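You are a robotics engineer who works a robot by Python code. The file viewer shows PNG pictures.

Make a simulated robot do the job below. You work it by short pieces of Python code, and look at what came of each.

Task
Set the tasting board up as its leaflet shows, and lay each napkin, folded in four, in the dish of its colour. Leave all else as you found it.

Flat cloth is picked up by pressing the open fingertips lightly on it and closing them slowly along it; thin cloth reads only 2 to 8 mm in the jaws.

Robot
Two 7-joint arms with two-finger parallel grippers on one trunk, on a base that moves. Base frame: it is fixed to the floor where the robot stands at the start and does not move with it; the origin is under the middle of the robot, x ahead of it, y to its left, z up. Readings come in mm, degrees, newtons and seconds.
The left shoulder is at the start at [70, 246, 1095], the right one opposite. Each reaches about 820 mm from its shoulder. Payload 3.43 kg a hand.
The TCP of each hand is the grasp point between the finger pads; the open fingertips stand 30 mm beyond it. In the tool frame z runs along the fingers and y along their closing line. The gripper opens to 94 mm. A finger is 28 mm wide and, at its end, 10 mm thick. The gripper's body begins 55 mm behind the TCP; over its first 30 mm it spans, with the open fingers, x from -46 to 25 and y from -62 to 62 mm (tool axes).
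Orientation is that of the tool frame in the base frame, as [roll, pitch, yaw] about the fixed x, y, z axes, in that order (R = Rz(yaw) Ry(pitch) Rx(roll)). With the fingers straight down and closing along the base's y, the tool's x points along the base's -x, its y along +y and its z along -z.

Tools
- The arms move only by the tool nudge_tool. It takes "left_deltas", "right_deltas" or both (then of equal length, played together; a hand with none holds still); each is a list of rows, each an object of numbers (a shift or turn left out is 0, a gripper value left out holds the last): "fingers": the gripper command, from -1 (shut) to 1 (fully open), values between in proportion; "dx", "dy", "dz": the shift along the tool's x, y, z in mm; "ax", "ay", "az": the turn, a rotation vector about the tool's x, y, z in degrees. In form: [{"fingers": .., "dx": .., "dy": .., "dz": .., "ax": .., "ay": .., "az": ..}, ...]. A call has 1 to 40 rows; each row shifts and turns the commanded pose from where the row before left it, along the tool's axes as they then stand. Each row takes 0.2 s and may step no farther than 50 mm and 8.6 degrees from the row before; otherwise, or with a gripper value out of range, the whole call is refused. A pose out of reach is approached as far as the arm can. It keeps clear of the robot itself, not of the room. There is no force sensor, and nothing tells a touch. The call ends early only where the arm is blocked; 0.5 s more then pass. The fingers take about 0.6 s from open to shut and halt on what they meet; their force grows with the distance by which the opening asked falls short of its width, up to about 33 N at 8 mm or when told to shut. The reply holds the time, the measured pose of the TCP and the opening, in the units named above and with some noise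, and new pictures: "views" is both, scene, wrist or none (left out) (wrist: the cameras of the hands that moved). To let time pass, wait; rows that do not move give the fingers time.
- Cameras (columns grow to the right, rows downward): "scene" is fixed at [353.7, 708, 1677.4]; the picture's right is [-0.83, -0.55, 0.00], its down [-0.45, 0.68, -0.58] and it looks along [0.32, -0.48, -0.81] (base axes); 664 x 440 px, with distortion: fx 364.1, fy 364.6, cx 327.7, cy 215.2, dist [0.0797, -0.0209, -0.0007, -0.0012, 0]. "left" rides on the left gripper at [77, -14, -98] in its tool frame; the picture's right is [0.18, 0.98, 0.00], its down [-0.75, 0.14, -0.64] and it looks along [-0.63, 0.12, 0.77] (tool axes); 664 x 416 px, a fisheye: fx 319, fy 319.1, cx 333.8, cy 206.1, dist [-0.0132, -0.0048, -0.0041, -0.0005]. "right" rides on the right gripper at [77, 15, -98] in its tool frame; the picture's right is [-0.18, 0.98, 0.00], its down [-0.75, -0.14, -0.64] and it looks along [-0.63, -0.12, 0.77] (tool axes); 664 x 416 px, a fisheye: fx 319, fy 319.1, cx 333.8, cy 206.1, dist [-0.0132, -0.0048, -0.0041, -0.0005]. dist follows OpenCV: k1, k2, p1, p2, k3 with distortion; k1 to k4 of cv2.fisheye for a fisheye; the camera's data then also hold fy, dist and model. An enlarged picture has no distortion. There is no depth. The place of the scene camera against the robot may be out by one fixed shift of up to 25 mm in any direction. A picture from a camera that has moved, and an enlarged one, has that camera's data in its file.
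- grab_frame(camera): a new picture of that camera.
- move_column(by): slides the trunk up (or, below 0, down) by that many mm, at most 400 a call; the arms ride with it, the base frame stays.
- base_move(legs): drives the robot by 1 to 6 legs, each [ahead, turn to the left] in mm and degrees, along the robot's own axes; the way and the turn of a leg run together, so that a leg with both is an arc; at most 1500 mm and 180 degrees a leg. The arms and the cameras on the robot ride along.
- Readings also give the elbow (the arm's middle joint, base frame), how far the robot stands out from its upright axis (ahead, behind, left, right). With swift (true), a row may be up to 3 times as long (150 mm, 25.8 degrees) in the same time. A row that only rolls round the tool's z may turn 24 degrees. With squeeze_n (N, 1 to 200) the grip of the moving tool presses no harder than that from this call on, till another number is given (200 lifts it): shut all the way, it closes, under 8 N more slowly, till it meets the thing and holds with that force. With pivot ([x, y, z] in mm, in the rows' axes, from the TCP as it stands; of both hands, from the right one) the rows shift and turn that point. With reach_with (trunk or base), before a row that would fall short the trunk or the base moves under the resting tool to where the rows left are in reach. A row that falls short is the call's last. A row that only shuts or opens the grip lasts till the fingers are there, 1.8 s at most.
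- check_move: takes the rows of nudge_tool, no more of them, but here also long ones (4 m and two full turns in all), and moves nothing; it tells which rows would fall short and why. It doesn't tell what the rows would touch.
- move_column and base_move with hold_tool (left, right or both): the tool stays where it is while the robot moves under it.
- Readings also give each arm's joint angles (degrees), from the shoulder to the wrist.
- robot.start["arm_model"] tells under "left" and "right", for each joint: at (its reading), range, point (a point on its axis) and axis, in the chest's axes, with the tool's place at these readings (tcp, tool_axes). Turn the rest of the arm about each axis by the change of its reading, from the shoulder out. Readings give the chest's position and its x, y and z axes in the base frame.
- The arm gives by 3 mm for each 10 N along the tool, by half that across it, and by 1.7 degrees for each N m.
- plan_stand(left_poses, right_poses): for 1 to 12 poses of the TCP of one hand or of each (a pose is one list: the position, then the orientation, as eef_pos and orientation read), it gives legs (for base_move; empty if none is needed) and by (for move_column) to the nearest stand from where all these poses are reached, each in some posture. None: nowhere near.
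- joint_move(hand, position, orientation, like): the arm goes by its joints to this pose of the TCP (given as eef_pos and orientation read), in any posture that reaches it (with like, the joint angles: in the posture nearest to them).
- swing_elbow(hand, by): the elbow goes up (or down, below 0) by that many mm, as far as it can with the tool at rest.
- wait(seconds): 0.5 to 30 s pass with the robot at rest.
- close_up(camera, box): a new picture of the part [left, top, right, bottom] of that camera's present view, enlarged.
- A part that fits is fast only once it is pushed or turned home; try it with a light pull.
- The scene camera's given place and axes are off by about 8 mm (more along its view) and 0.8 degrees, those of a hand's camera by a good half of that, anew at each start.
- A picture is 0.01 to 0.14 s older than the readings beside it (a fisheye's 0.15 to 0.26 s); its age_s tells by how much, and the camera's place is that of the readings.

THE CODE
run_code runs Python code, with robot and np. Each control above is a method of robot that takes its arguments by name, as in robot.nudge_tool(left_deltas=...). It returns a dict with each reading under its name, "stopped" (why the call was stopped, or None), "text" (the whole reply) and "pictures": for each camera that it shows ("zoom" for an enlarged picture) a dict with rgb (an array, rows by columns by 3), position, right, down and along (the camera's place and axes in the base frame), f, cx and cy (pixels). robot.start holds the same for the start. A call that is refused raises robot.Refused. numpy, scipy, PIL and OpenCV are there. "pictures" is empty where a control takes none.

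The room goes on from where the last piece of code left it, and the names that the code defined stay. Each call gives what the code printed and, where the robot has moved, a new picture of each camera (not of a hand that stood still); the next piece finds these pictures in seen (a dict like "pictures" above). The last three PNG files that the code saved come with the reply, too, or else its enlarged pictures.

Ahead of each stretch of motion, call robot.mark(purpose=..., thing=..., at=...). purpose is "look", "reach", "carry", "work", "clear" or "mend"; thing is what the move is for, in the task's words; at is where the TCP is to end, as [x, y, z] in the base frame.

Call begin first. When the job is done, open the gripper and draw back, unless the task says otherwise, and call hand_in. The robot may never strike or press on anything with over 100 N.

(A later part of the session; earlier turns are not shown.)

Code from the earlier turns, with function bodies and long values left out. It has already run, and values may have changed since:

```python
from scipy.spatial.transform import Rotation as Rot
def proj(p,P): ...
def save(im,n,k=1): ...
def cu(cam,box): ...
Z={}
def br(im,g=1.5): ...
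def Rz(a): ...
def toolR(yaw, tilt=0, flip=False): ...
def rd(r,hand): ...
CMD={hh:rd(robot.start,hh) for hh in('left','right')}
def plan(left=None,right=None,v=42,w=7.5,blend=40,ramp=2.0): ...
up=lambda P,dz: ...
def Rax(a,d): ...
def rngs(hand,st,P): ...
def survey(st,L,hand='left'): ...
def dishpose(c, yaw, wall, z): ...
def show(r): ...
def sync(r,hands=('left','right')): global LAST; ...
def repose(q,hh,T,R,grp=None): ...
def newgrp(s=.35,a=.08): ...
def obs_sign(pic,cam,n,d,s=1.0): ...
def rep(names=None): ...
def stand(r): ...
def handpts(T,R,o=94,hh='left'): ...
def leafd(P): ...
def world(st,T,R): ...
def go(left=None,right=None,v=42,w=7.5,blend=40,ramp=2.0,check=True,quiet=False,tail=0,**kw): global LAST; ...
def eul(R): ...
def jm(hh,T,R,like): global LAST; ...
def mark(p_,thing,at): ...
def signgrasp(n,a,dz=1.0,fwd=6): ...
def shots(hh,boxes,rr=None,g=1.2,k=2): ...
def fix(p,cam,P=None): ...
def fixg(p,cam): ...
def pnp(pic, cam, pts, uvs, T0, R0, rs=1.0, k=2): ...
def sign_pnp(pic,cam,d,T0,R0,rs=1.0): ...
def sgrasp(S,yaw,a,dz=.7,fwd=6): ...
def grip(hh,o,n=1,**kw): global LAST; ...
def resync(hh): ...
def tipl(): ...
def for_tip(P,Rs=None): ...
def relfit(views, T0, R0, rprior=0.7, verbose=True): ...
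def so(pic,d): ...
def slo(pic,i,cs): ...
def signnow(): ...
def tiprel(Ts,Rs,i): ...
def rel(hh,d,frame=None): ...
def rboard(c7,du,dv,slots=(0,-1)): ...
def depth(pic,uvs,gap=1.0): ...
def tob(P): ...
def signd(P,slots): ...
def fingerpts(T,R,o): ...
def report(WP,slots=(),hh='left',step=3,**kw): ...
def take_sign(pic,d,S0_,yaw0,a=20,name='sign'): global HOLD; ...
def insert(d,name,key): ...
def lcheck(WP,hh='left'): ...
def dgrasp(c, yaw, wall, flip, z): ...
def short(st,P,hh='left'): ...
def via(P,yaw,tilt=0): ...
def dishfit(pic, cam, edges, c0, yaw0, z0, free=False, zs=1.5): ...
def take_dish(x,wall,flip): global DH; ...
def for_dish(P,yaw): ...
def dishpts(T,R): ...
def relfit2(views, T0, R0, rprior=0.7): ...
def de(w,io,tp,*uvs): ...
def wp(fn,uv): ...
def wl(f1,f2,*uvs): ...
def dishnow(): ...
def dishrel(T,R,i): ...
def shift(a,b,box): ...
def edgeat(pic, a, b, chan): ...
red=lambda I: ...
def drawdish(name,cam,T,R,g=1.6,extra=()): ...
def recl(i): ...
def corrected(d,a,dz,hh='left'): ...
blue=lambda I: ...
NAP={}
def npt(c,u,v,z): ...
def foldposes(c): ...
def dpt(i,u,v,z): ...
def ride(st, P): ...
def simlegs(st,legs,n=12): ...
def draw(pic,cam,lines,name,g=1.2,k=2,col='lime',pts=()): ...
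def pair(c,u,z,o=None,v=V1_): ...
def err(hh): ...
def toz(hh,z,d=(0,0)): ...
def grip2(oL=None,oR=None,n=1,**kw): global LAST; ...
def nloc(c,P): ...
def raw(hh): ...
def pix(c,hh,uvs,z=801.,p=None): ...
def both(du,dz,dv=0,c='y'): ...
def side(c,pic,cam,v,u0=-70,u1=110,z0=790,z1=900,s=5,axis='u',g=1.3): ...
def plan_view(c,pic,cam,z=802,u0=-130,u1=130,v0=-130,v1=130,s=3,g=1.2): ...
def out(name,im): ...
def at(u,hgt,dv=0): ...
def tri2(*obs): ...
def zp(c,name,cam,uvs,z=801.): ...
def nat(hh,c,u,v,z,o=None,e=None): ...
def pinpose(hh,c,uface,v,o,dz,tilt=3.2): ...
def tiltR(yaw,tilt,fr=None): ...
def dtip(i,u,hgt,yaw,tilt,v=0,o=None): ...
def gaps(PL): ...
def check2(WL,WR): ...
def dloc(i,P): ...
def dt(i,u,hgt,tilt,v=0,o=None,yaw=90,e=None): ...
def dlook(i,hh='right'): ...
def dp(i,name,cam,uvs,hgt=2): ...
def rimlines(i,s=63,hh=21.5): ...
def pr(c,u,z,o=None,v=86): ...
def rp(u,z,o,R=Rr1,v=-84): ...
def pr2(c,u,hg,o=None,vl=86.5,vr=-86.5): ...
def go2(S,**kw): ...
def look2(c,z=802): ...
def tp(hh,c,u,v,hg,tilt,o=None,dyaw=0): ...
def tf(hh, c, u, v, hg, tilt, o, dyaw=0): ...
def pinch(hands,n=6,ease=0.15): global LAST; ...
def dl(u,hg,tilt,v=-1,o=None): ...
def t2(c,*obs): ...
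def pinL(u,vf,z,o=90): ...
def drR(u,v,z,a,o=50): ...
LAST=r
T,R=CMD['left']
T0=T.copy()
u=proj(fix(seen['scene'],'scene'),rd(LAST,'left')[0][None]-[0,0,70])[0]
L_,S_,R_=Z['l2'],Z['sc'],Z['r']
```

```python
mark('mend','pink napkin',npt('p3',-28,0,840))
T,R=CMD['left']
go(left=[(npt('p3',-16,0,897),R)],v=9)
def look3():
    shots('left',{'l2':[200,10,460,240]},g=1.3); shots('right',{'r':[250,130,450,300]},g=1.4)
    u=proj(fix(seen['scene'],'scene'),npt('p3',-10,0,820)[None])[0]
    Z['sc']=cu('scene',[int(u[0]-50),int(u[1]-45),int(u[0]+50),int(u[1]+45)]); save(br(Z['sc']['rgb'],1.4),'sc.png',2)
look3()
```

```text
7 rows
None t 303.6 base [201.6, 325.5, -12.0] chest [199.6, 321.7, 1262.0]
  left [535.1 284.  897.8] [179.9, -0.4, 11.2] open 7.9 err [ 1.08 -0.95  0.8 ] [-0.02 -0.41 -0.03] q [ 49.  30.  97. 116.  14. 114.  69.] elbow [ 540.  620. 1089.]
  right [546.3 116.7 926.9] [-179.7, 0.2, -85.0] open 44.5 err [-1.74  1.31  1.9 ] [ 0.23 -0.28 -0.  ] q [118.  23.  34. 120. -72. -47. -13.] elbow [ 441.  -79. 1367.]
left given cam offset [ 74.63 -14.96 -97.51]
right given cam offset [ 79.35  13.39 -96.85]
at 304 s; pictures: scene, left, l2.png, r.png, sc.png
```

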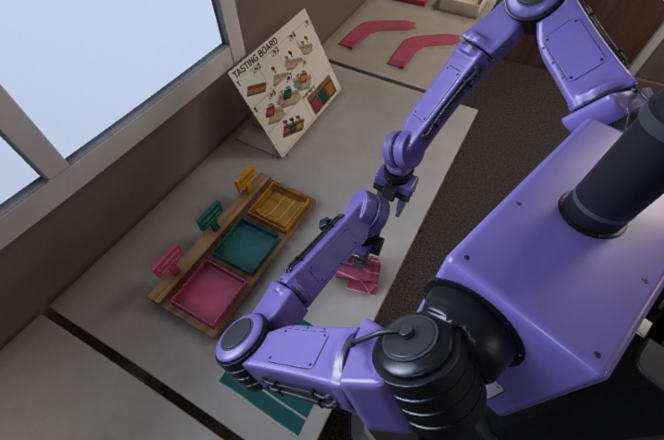

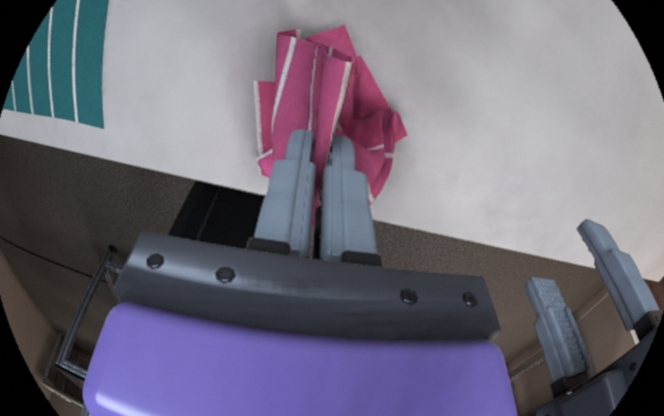

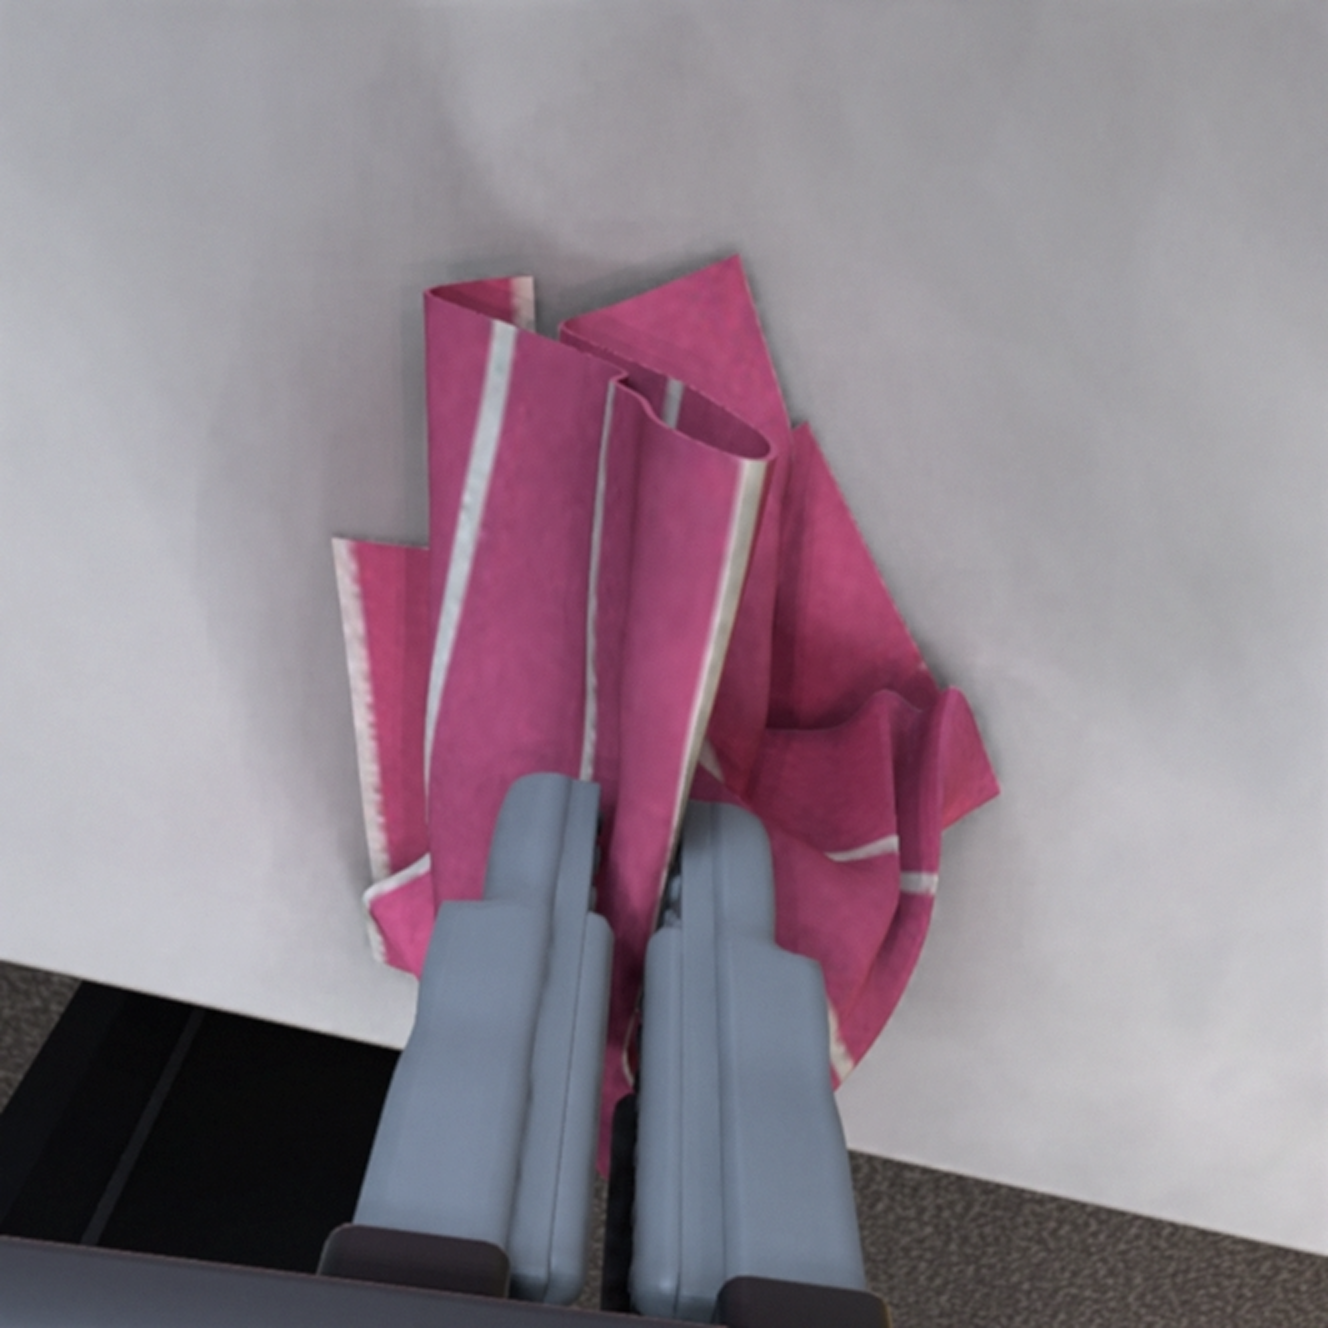

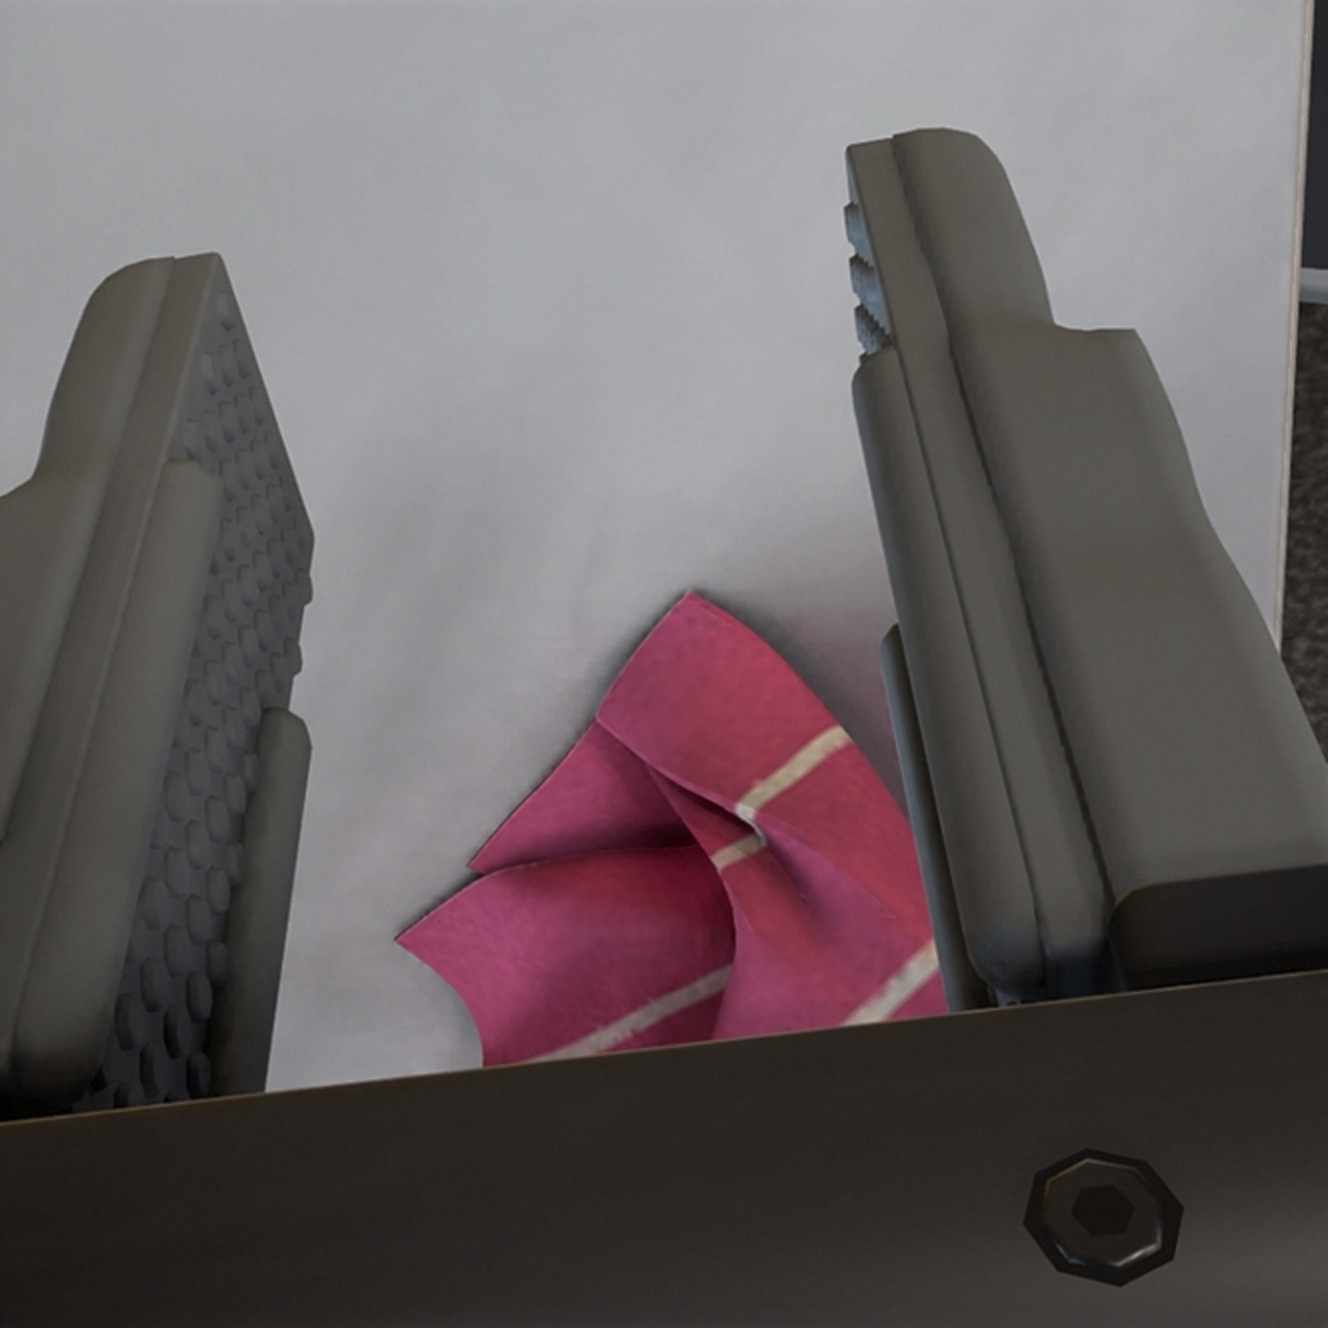

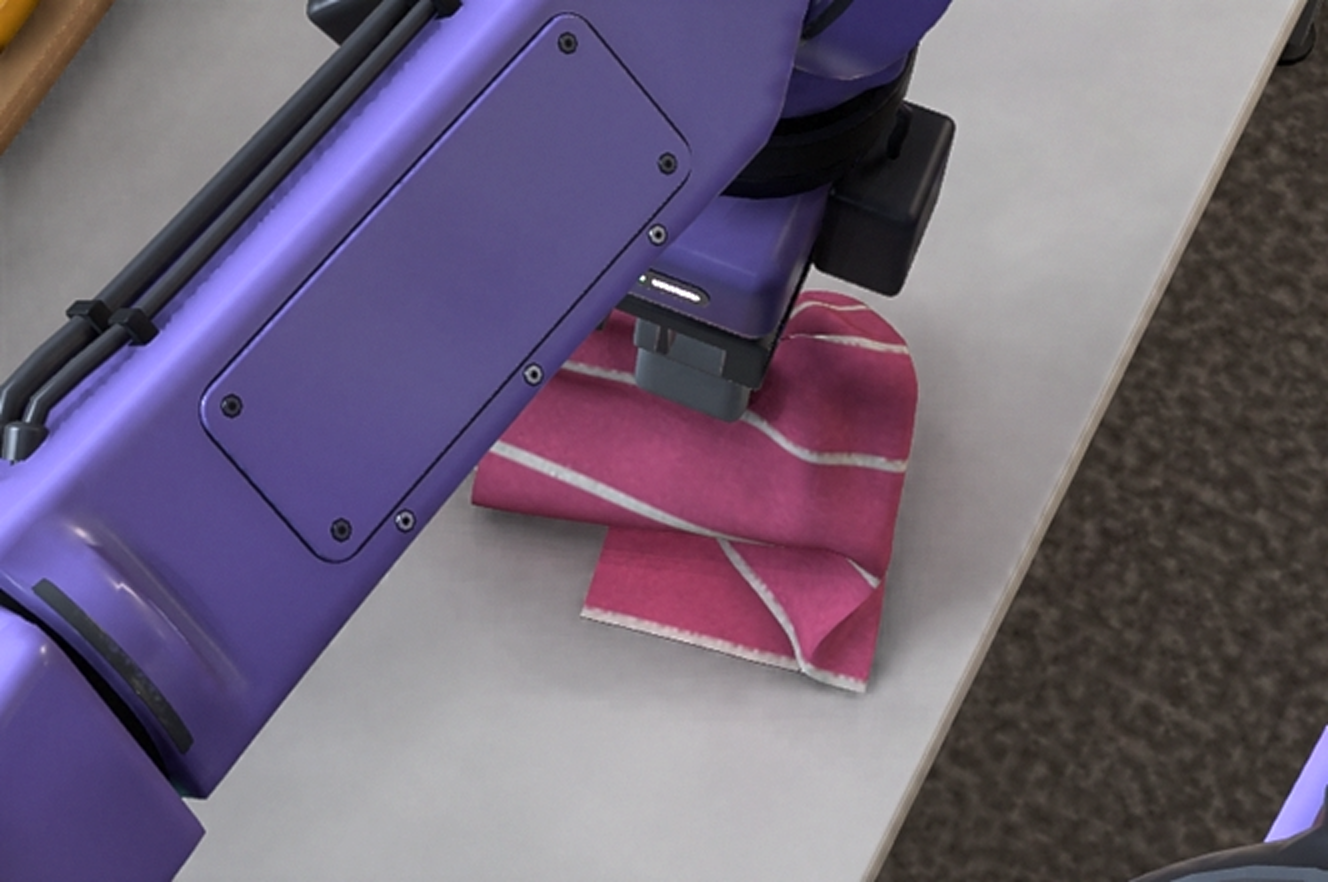

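```python
shots('left',{'l3':[330,70,430,170]},g=1.5); shots('right',{'r3':[305,190,405,290]},g=1.6)
L_,S_,R_=Z['l2'],Z['sc'],Z['r']
for n,a,b in[('fold end',(950,688),(598,718)),('fold stripe',(935,882),(743,808)),('pleat end',(885,692),(650,768)),('pleat stripe',(897,845),(718,862)),('foot',(998,793),(691,591)),('BR',(805,425),(468,866)),('TR',(740,256),(395,940))]:
    print(n,t2('p3',(L_,'left',a),(R_,'right',b)))
for n,a,b in[('BL',(333,538),(582,613)),('white foot',(375,960),(865,690)),('white ridge',(365,895),(808,660))]:
    print(n,t2('p3',(L_,'left',a),(S_,'scene',b)))
```

```text
left given cam offset [ 74.63 -14.96 -97.51]
right given cam offset [ 79.35  13.39 -96.85]
fold end (array([ -6.47, -48.81, 806.54]), [0.4, 0.4])
fold stripe (array([-27.08, -49.07, 831.33]), [0.6, 0.6])
pleat end (array([-10.19, -38.22, 807.42]), [2.0, 2.0])
pleat stripe (array([-21.36, -41.11, 832.93]), [0.7, 0.7])
foot (array([-25.01, -64.28, 800.59]), [0.6, 0.6])
BR (array([ 24.64, -18.02, 801.48]), [0.3, 0.3])
TR (array([ 42.53,  -4.53, 801.98]), [0.5, 0.5])
BL (array([ -3.39,  46.45, 802.41]), [0.6, 0.6])
white foot (array([-78.82,  37.22, 801.59]), [0.9, 0.9])
white ridge (array([-62.22,  38.18, 806.86]), [1.6, 1.6])
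at 304 s; pictures: l3.png, r3.png
```

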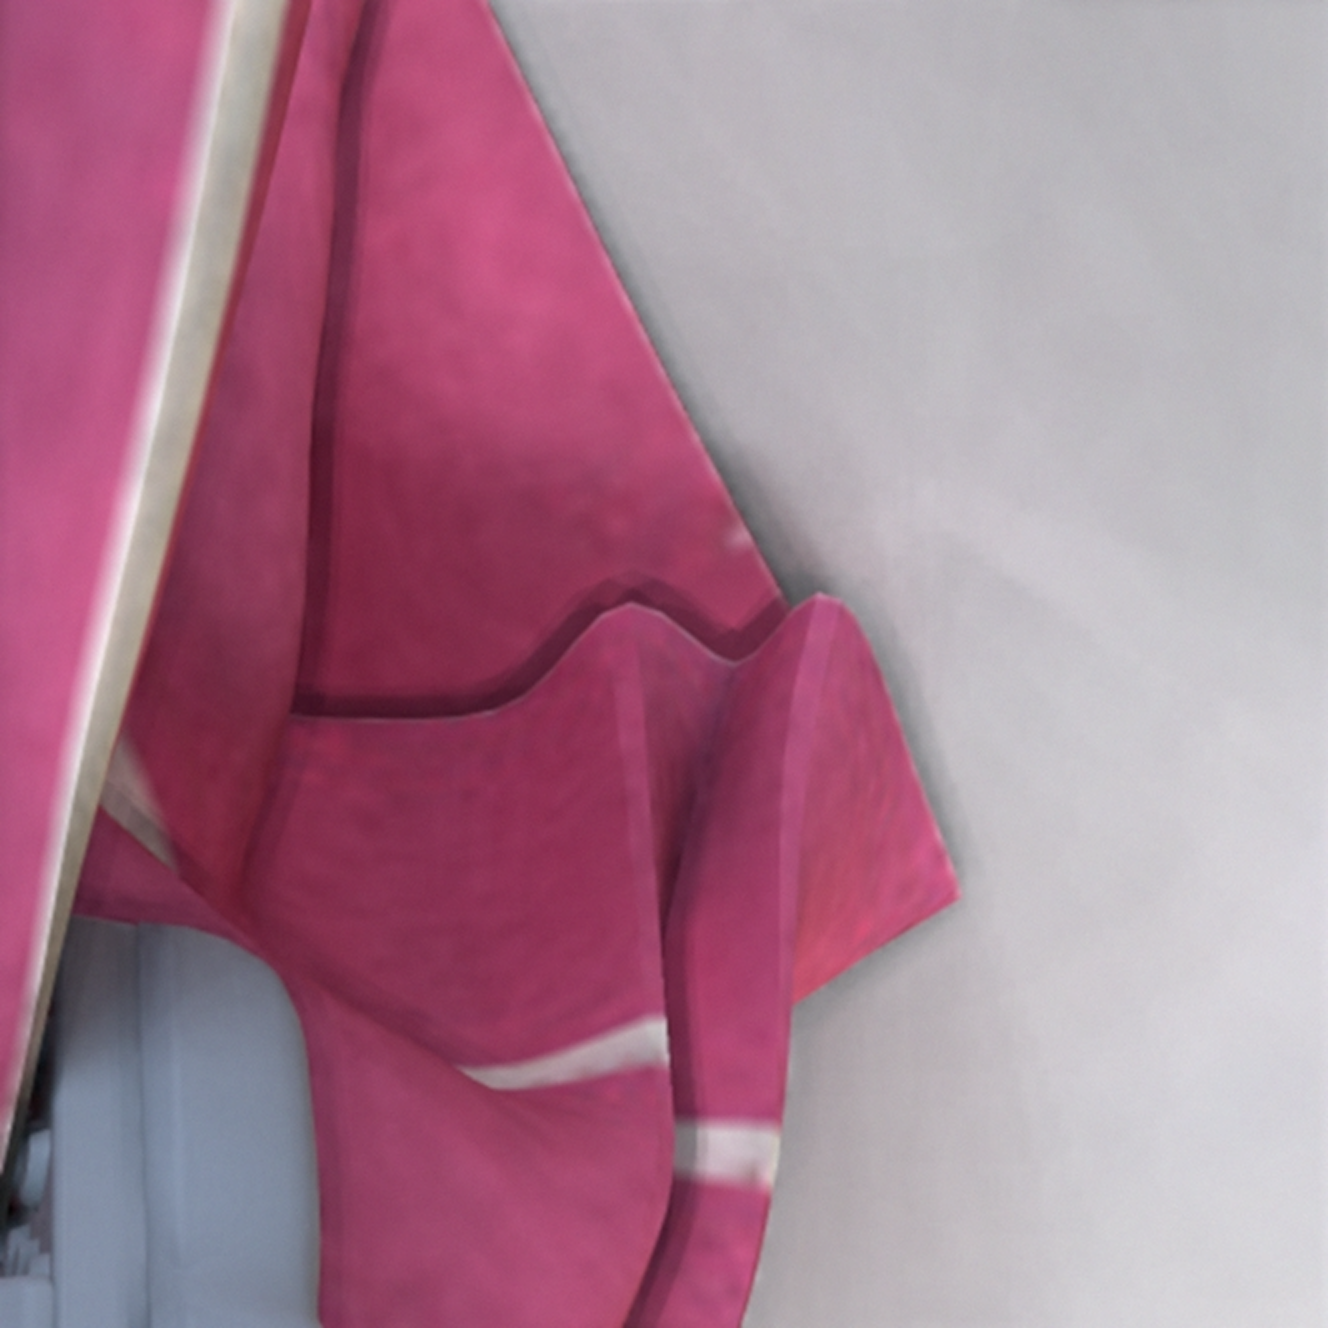

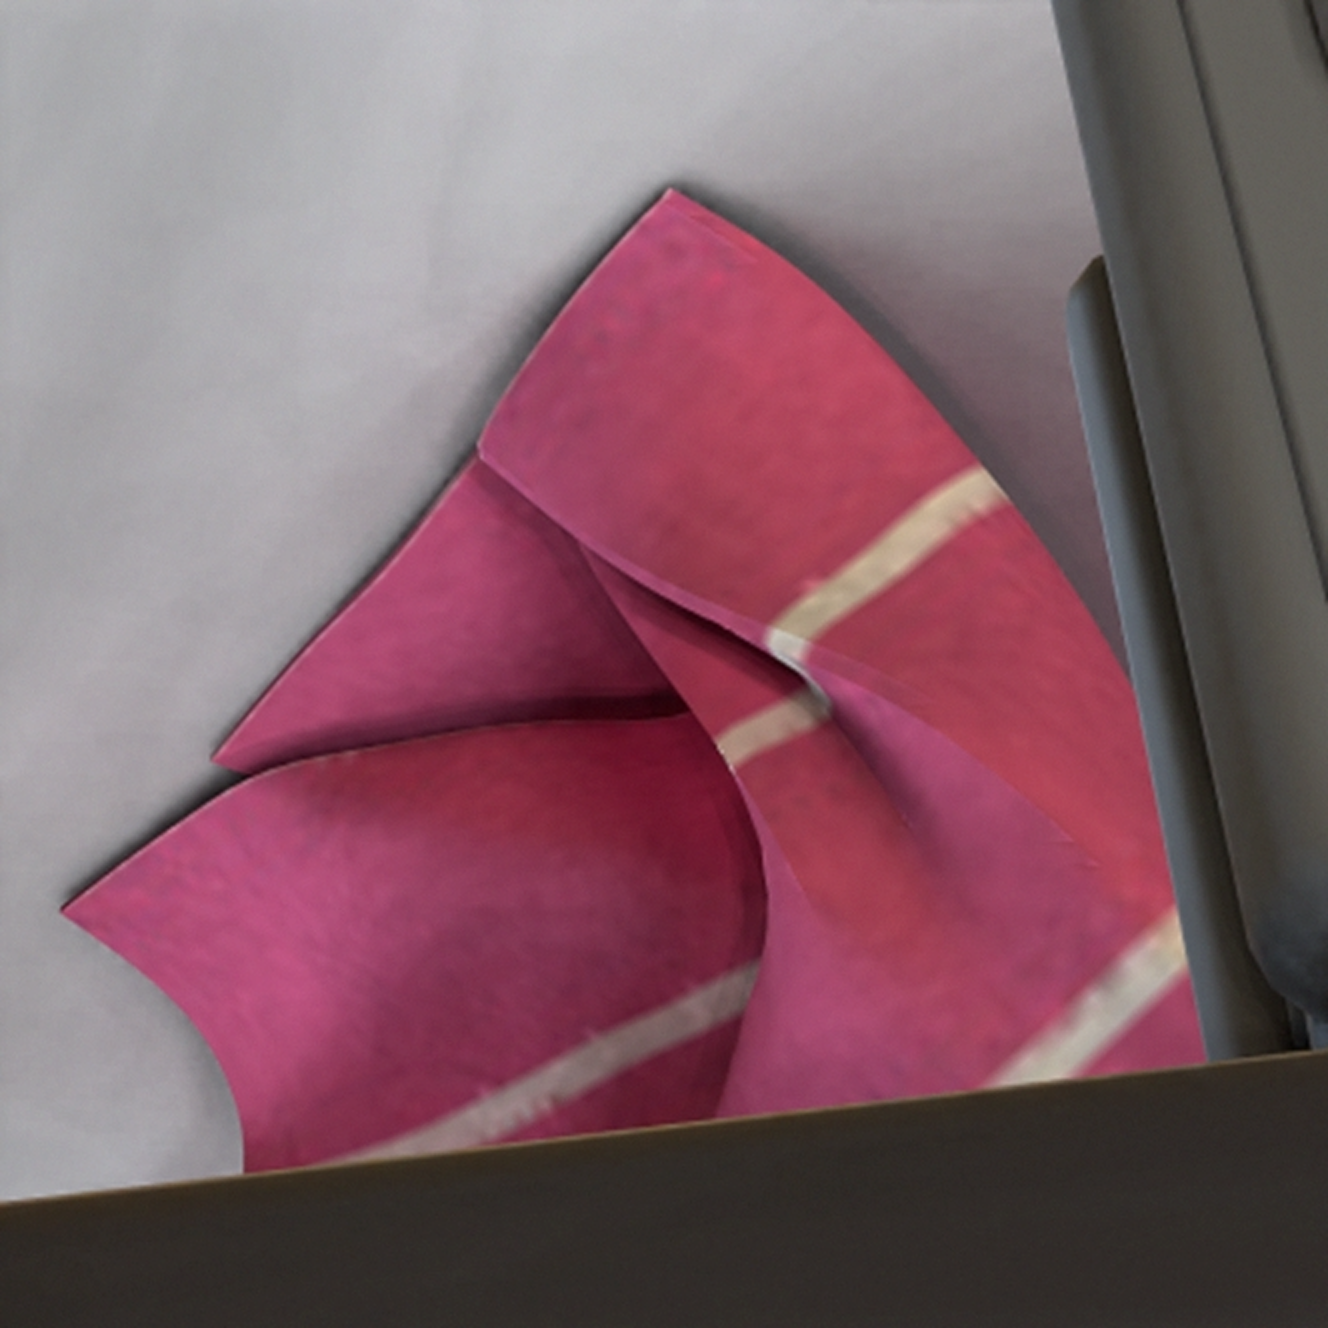

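```python
NAP['q']=(npt('p3',30,0,0)[:2],5.0)
def tl(u,v,hg,yaw=-90,lean=0,o=None):
    R=Rz(5)@Rot.from_euler('x',lean,degrees=True).as_matrix()@toolR(yaw); return (npt('q',u,v,801+hg)-R[:,2]*30,R,o)
WL=[tl(-38,0,140,186),tl(-15,10,190,215),tl(0,20,200,270)]
print(lcheck(WL,'left'))
for lean in(45,60,75):
    WR=[tl(0,-90,90,90,lean,36)]; print(lean,WR[0][1][:,2],lcheck(WR,'right'),handpts(*WR[0],'right')[:,2].min())
```

```text
every row is in reach
45 [-0.06  0.7  -0.71] every row is in reach 881.1005050633883
60 [-0.08  0.86 -0.5 ] every row is in reach 878.8756443470179
75 [-0.08  0.96 -0.26] every row is in reach 834.385668653742
at 304 s; pictures: scene
```

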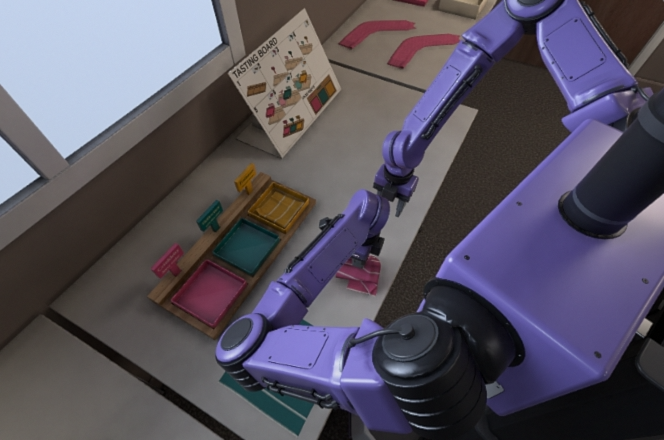

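```python
mark('mend','pink napkin',tl(10,20,200,270)[0])
WL=[tl(-25,2,130,186),tl(5,12,195,200),tl(10,20,200,270)]
WR=[tl(10,-125,75,90,50,40)]
PL=plan(WL,WR,v=16,w=6.5,blend=30); print(len(PL['left']),gaps(PL),min(handpts(*s,'right')[:,2].min() for s in PL['right']))
go(WL,WR,v=16,w=6.5,blend=30)
def look4():
    shots('left',{'l2':[200,10,460,240]},g=1.3); shots('right',{'r':[200,40,460,290]},g=1.4)
    u=proj(fix(seen['scene'],'scene'),npt('q',0,0,880)[None])[0]
    Z['sc']=cu('scene',[int(u[0]-70),int(u[1]-60),int(u[0]+70),int(u[1]+60)]); save(br(Z['sc']['rgb'],1.4),'sc.png',2)
look4()
```

```text
21 67 865.2753777963343
21 rows
None t 308.2 base [201.6, 325.6, -12.0] chest [199.6, 321.6, 1261.6]
  left [ 585.8  314.9 1031. ] [-180.0, 0.0, 95.0] open 7.2 err [-1.56  0.19  0.  ] [-0.  0. -0.] q [ 53.  32. 118. 122.   9. 143. 128.] elbow [ 556.  633. 1113.]
  right [603.  147.4 895.6] [-179.8, 50.2, -84.7] open 41.0 err [1.   0.03 0.32] [ 0.21 -0.11  0.15] q [ 77.  46.  66.  93. -26. -51. -84.] elbow [ 386. -162. 1198.]
left given cam offset [ 76.94 -15.45 -97.1 ]
right given cam offset [ 76.21  13.27 -97.92]
at 309 s; pictures: scene, right, left, l2.png, r.png, sc.png
```

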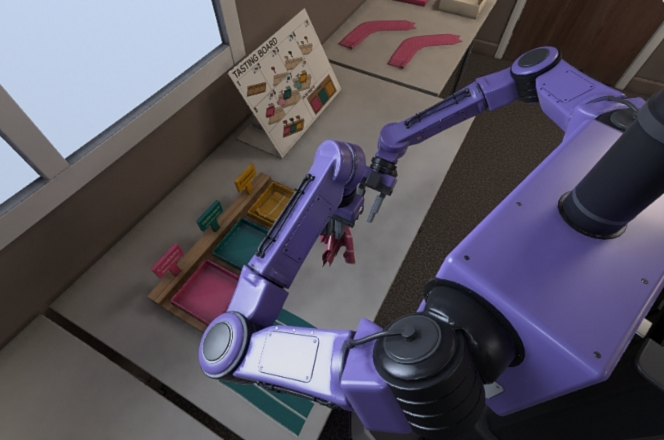

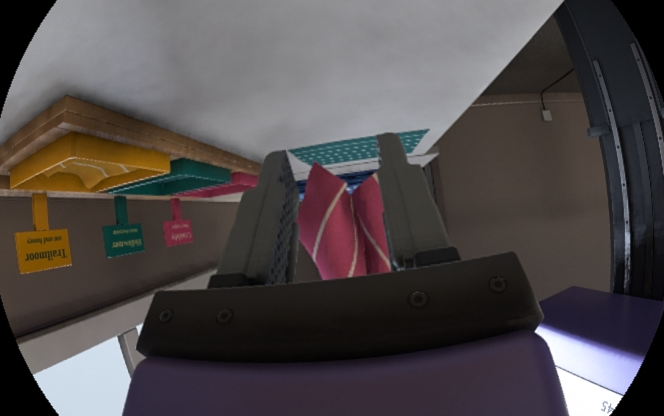

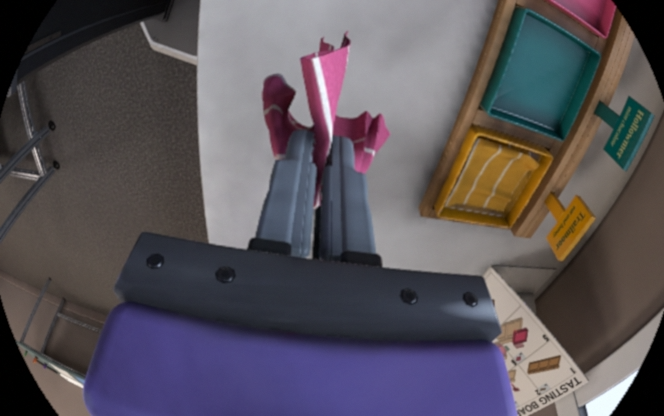

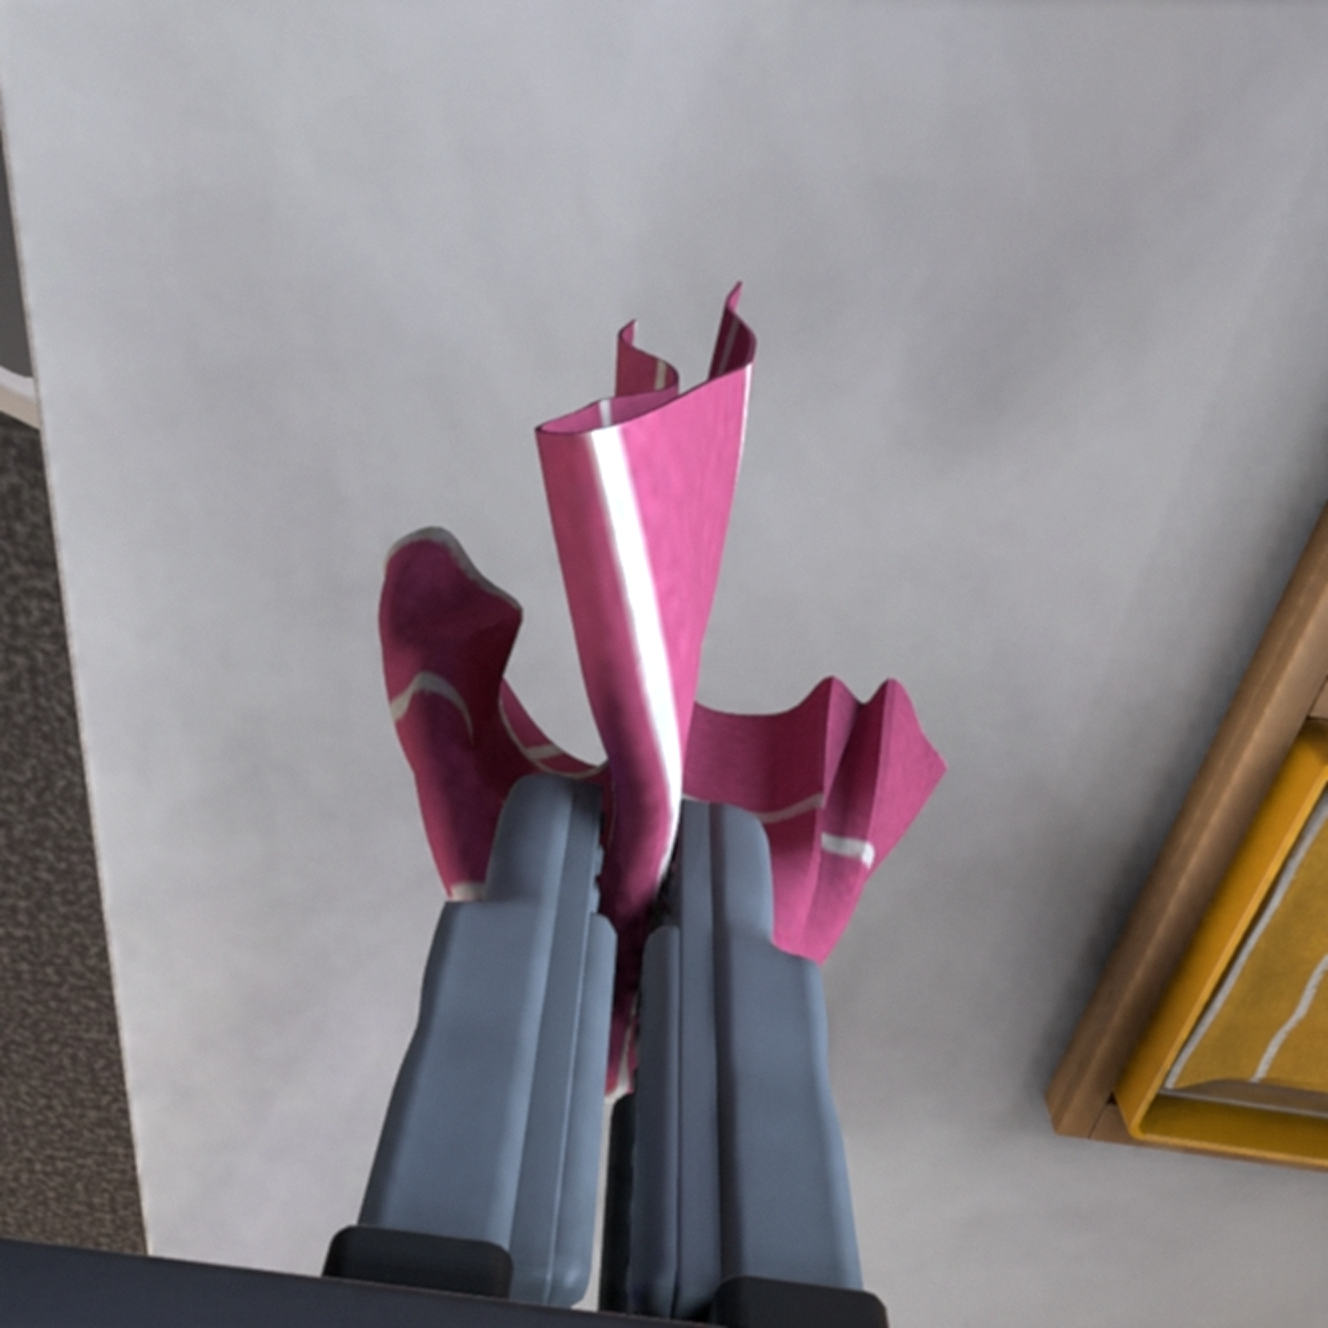

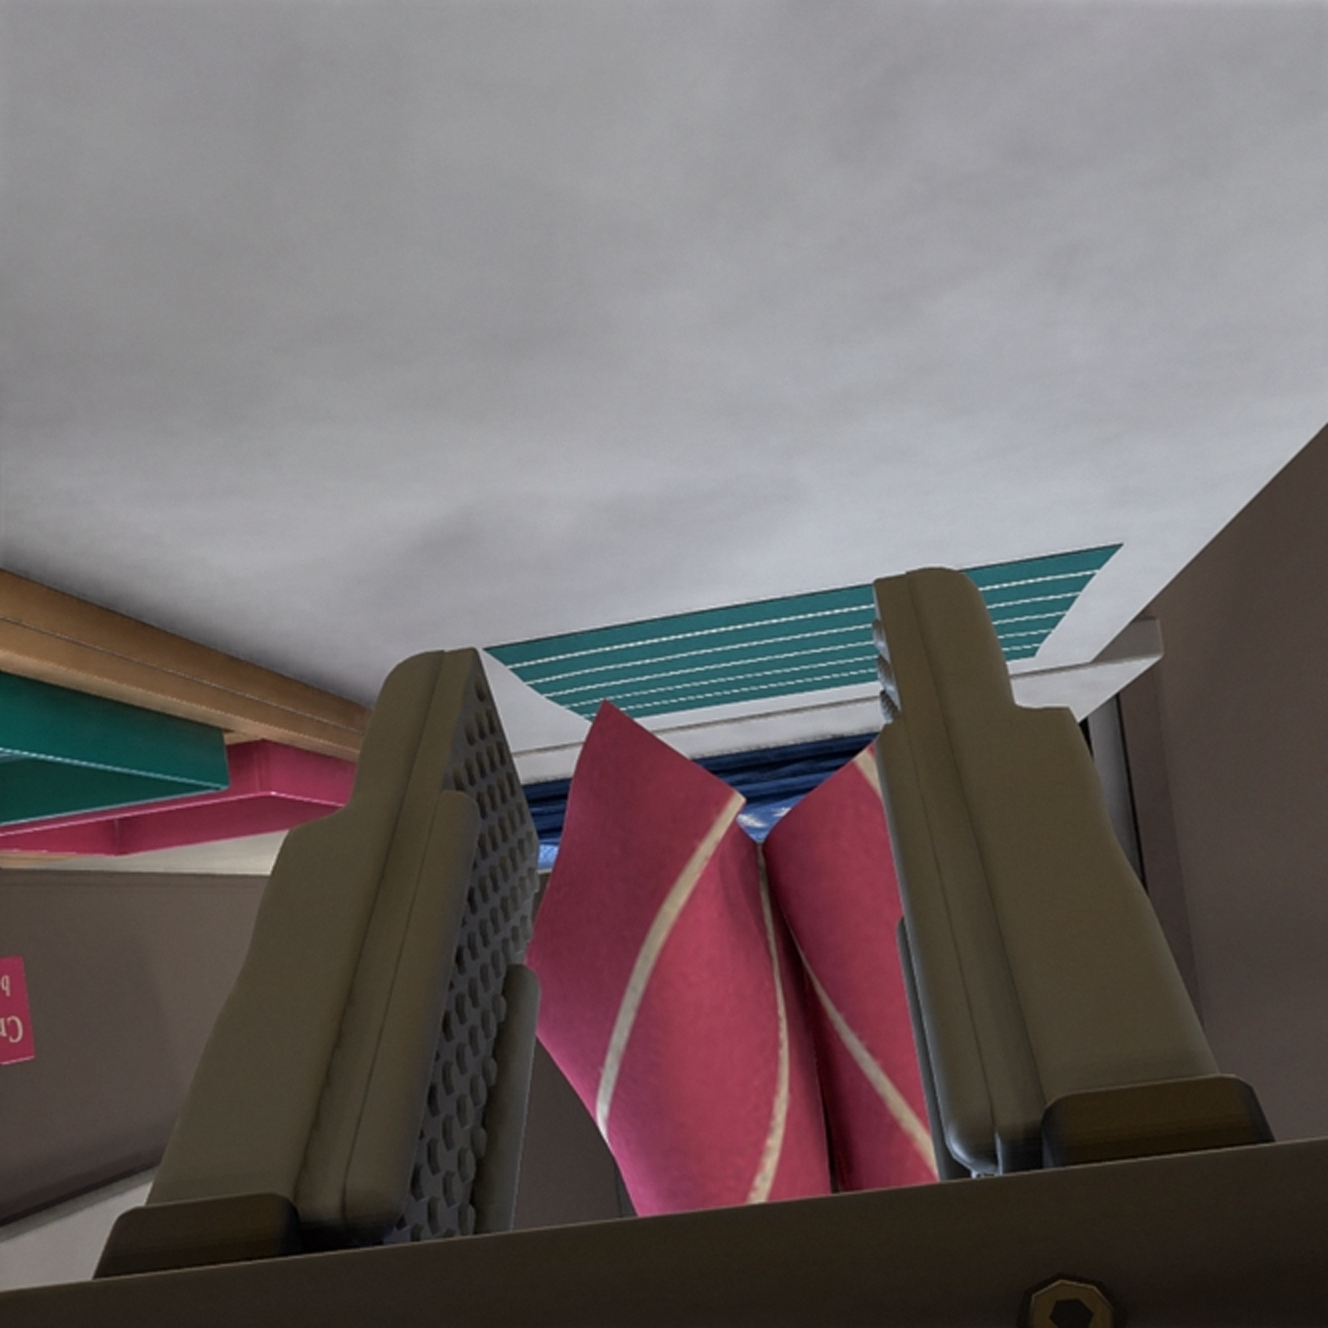

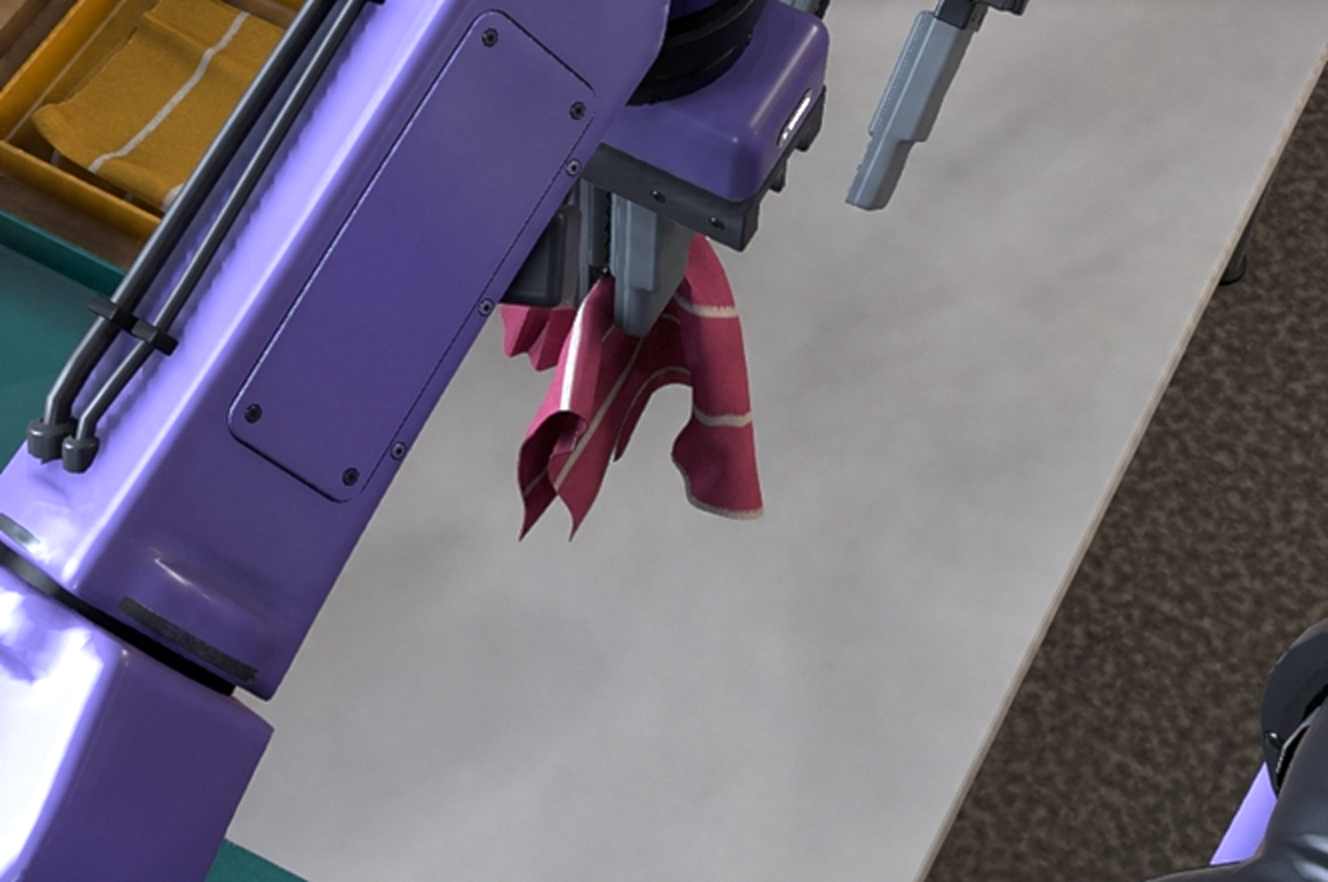

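```python
mark('mend','pink napkin',tl(15,62,66,270)[0])
WL=[tl(15,-52,182,270),tl(15,-45,148,270),tl(15,40,76,270),tl(15,62,68,270)]
WR=[tl(12,-215,95,90,22,44),tl(15,-200,85,90,3,44),tl(15,-125,62,90,0,44)]
PL=plan(WL,WR,v=14,w=6.5,blend=25); print(len(PL['left']),gaps(PL),min(handpts(*s,'right')[:,2].min() for s in PL['right']))
for a,b in list(zip(PL['left'],PL['right']))[::2]: print(nloc('q',a[0]),nloc('q',b[0]))
```

```text
19 93 863.0
[  10.32   15.43 1029.86] [  10.09 -151.64  896.62]
[  11.99   -8.72 1023.82] [  10.59 -170.96  903.66]
[  13.8   -34.7  1016.87] [  11.12 -191.85  911.28]
[ 15.   -48.61 996.72] [  11.75 -212.58  918.87]
[ 15.   -36.35 973.05] [  13.   -217.6   921.05]
[ 15.   -16.49 954.85] [  14.52 -201.67  916.06]
[ 15.     4.09 937.42] [  15.   -180.39  909.61]
[ 15.    24.7  920.02] [  15.   -159.09  903.22]
[ 15.    46.89 904.78] [  15.   -137.78  896.83]
[ 15.  62. 899.] [  15. -125.  893.]
at 309 s; pictures: none, as the robot has not moved
```

```python
go(WL,WR,v=14,w=6.5,blend=25)
look4()
out('pv',plan_view('q',Z['r'],'right',803,u0=-70,u1=100,v0=-130,v1=60,s=4))
```

```text
19 rows
None t 313.2 base [201.6, 325.5, -12.0] chest [198.5, 322.8, 1261.0]
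  left [589.2 357.2 899.7] [-179.9, 0.0, 94.8] open 7.2 err [0.52 0.22 0.7 ] [-0.01  0.1  -0.2 ] q [ 32.  39. 120. 118.   6. 121. 130.] elbow [ 490.  678. 1064.]
  right [604.4 171.3 893. ] [-179.7, 0.1, -85.3] open 43.9 err [-0.58  0.6   0.  ] [ 0.13 -0.29 -0.3 ] q [106.  13.  42. 102. -67. -52. -14.] elbow [ 484.  -35. 1319.]
left given cam offset [ 76.64 -15.41 -95.17]
right given cam offset [ 76.08  12.98 -97.4 ]
at 313 s; pictures: scene, right, left, r.png, sc.png, pv.png
```

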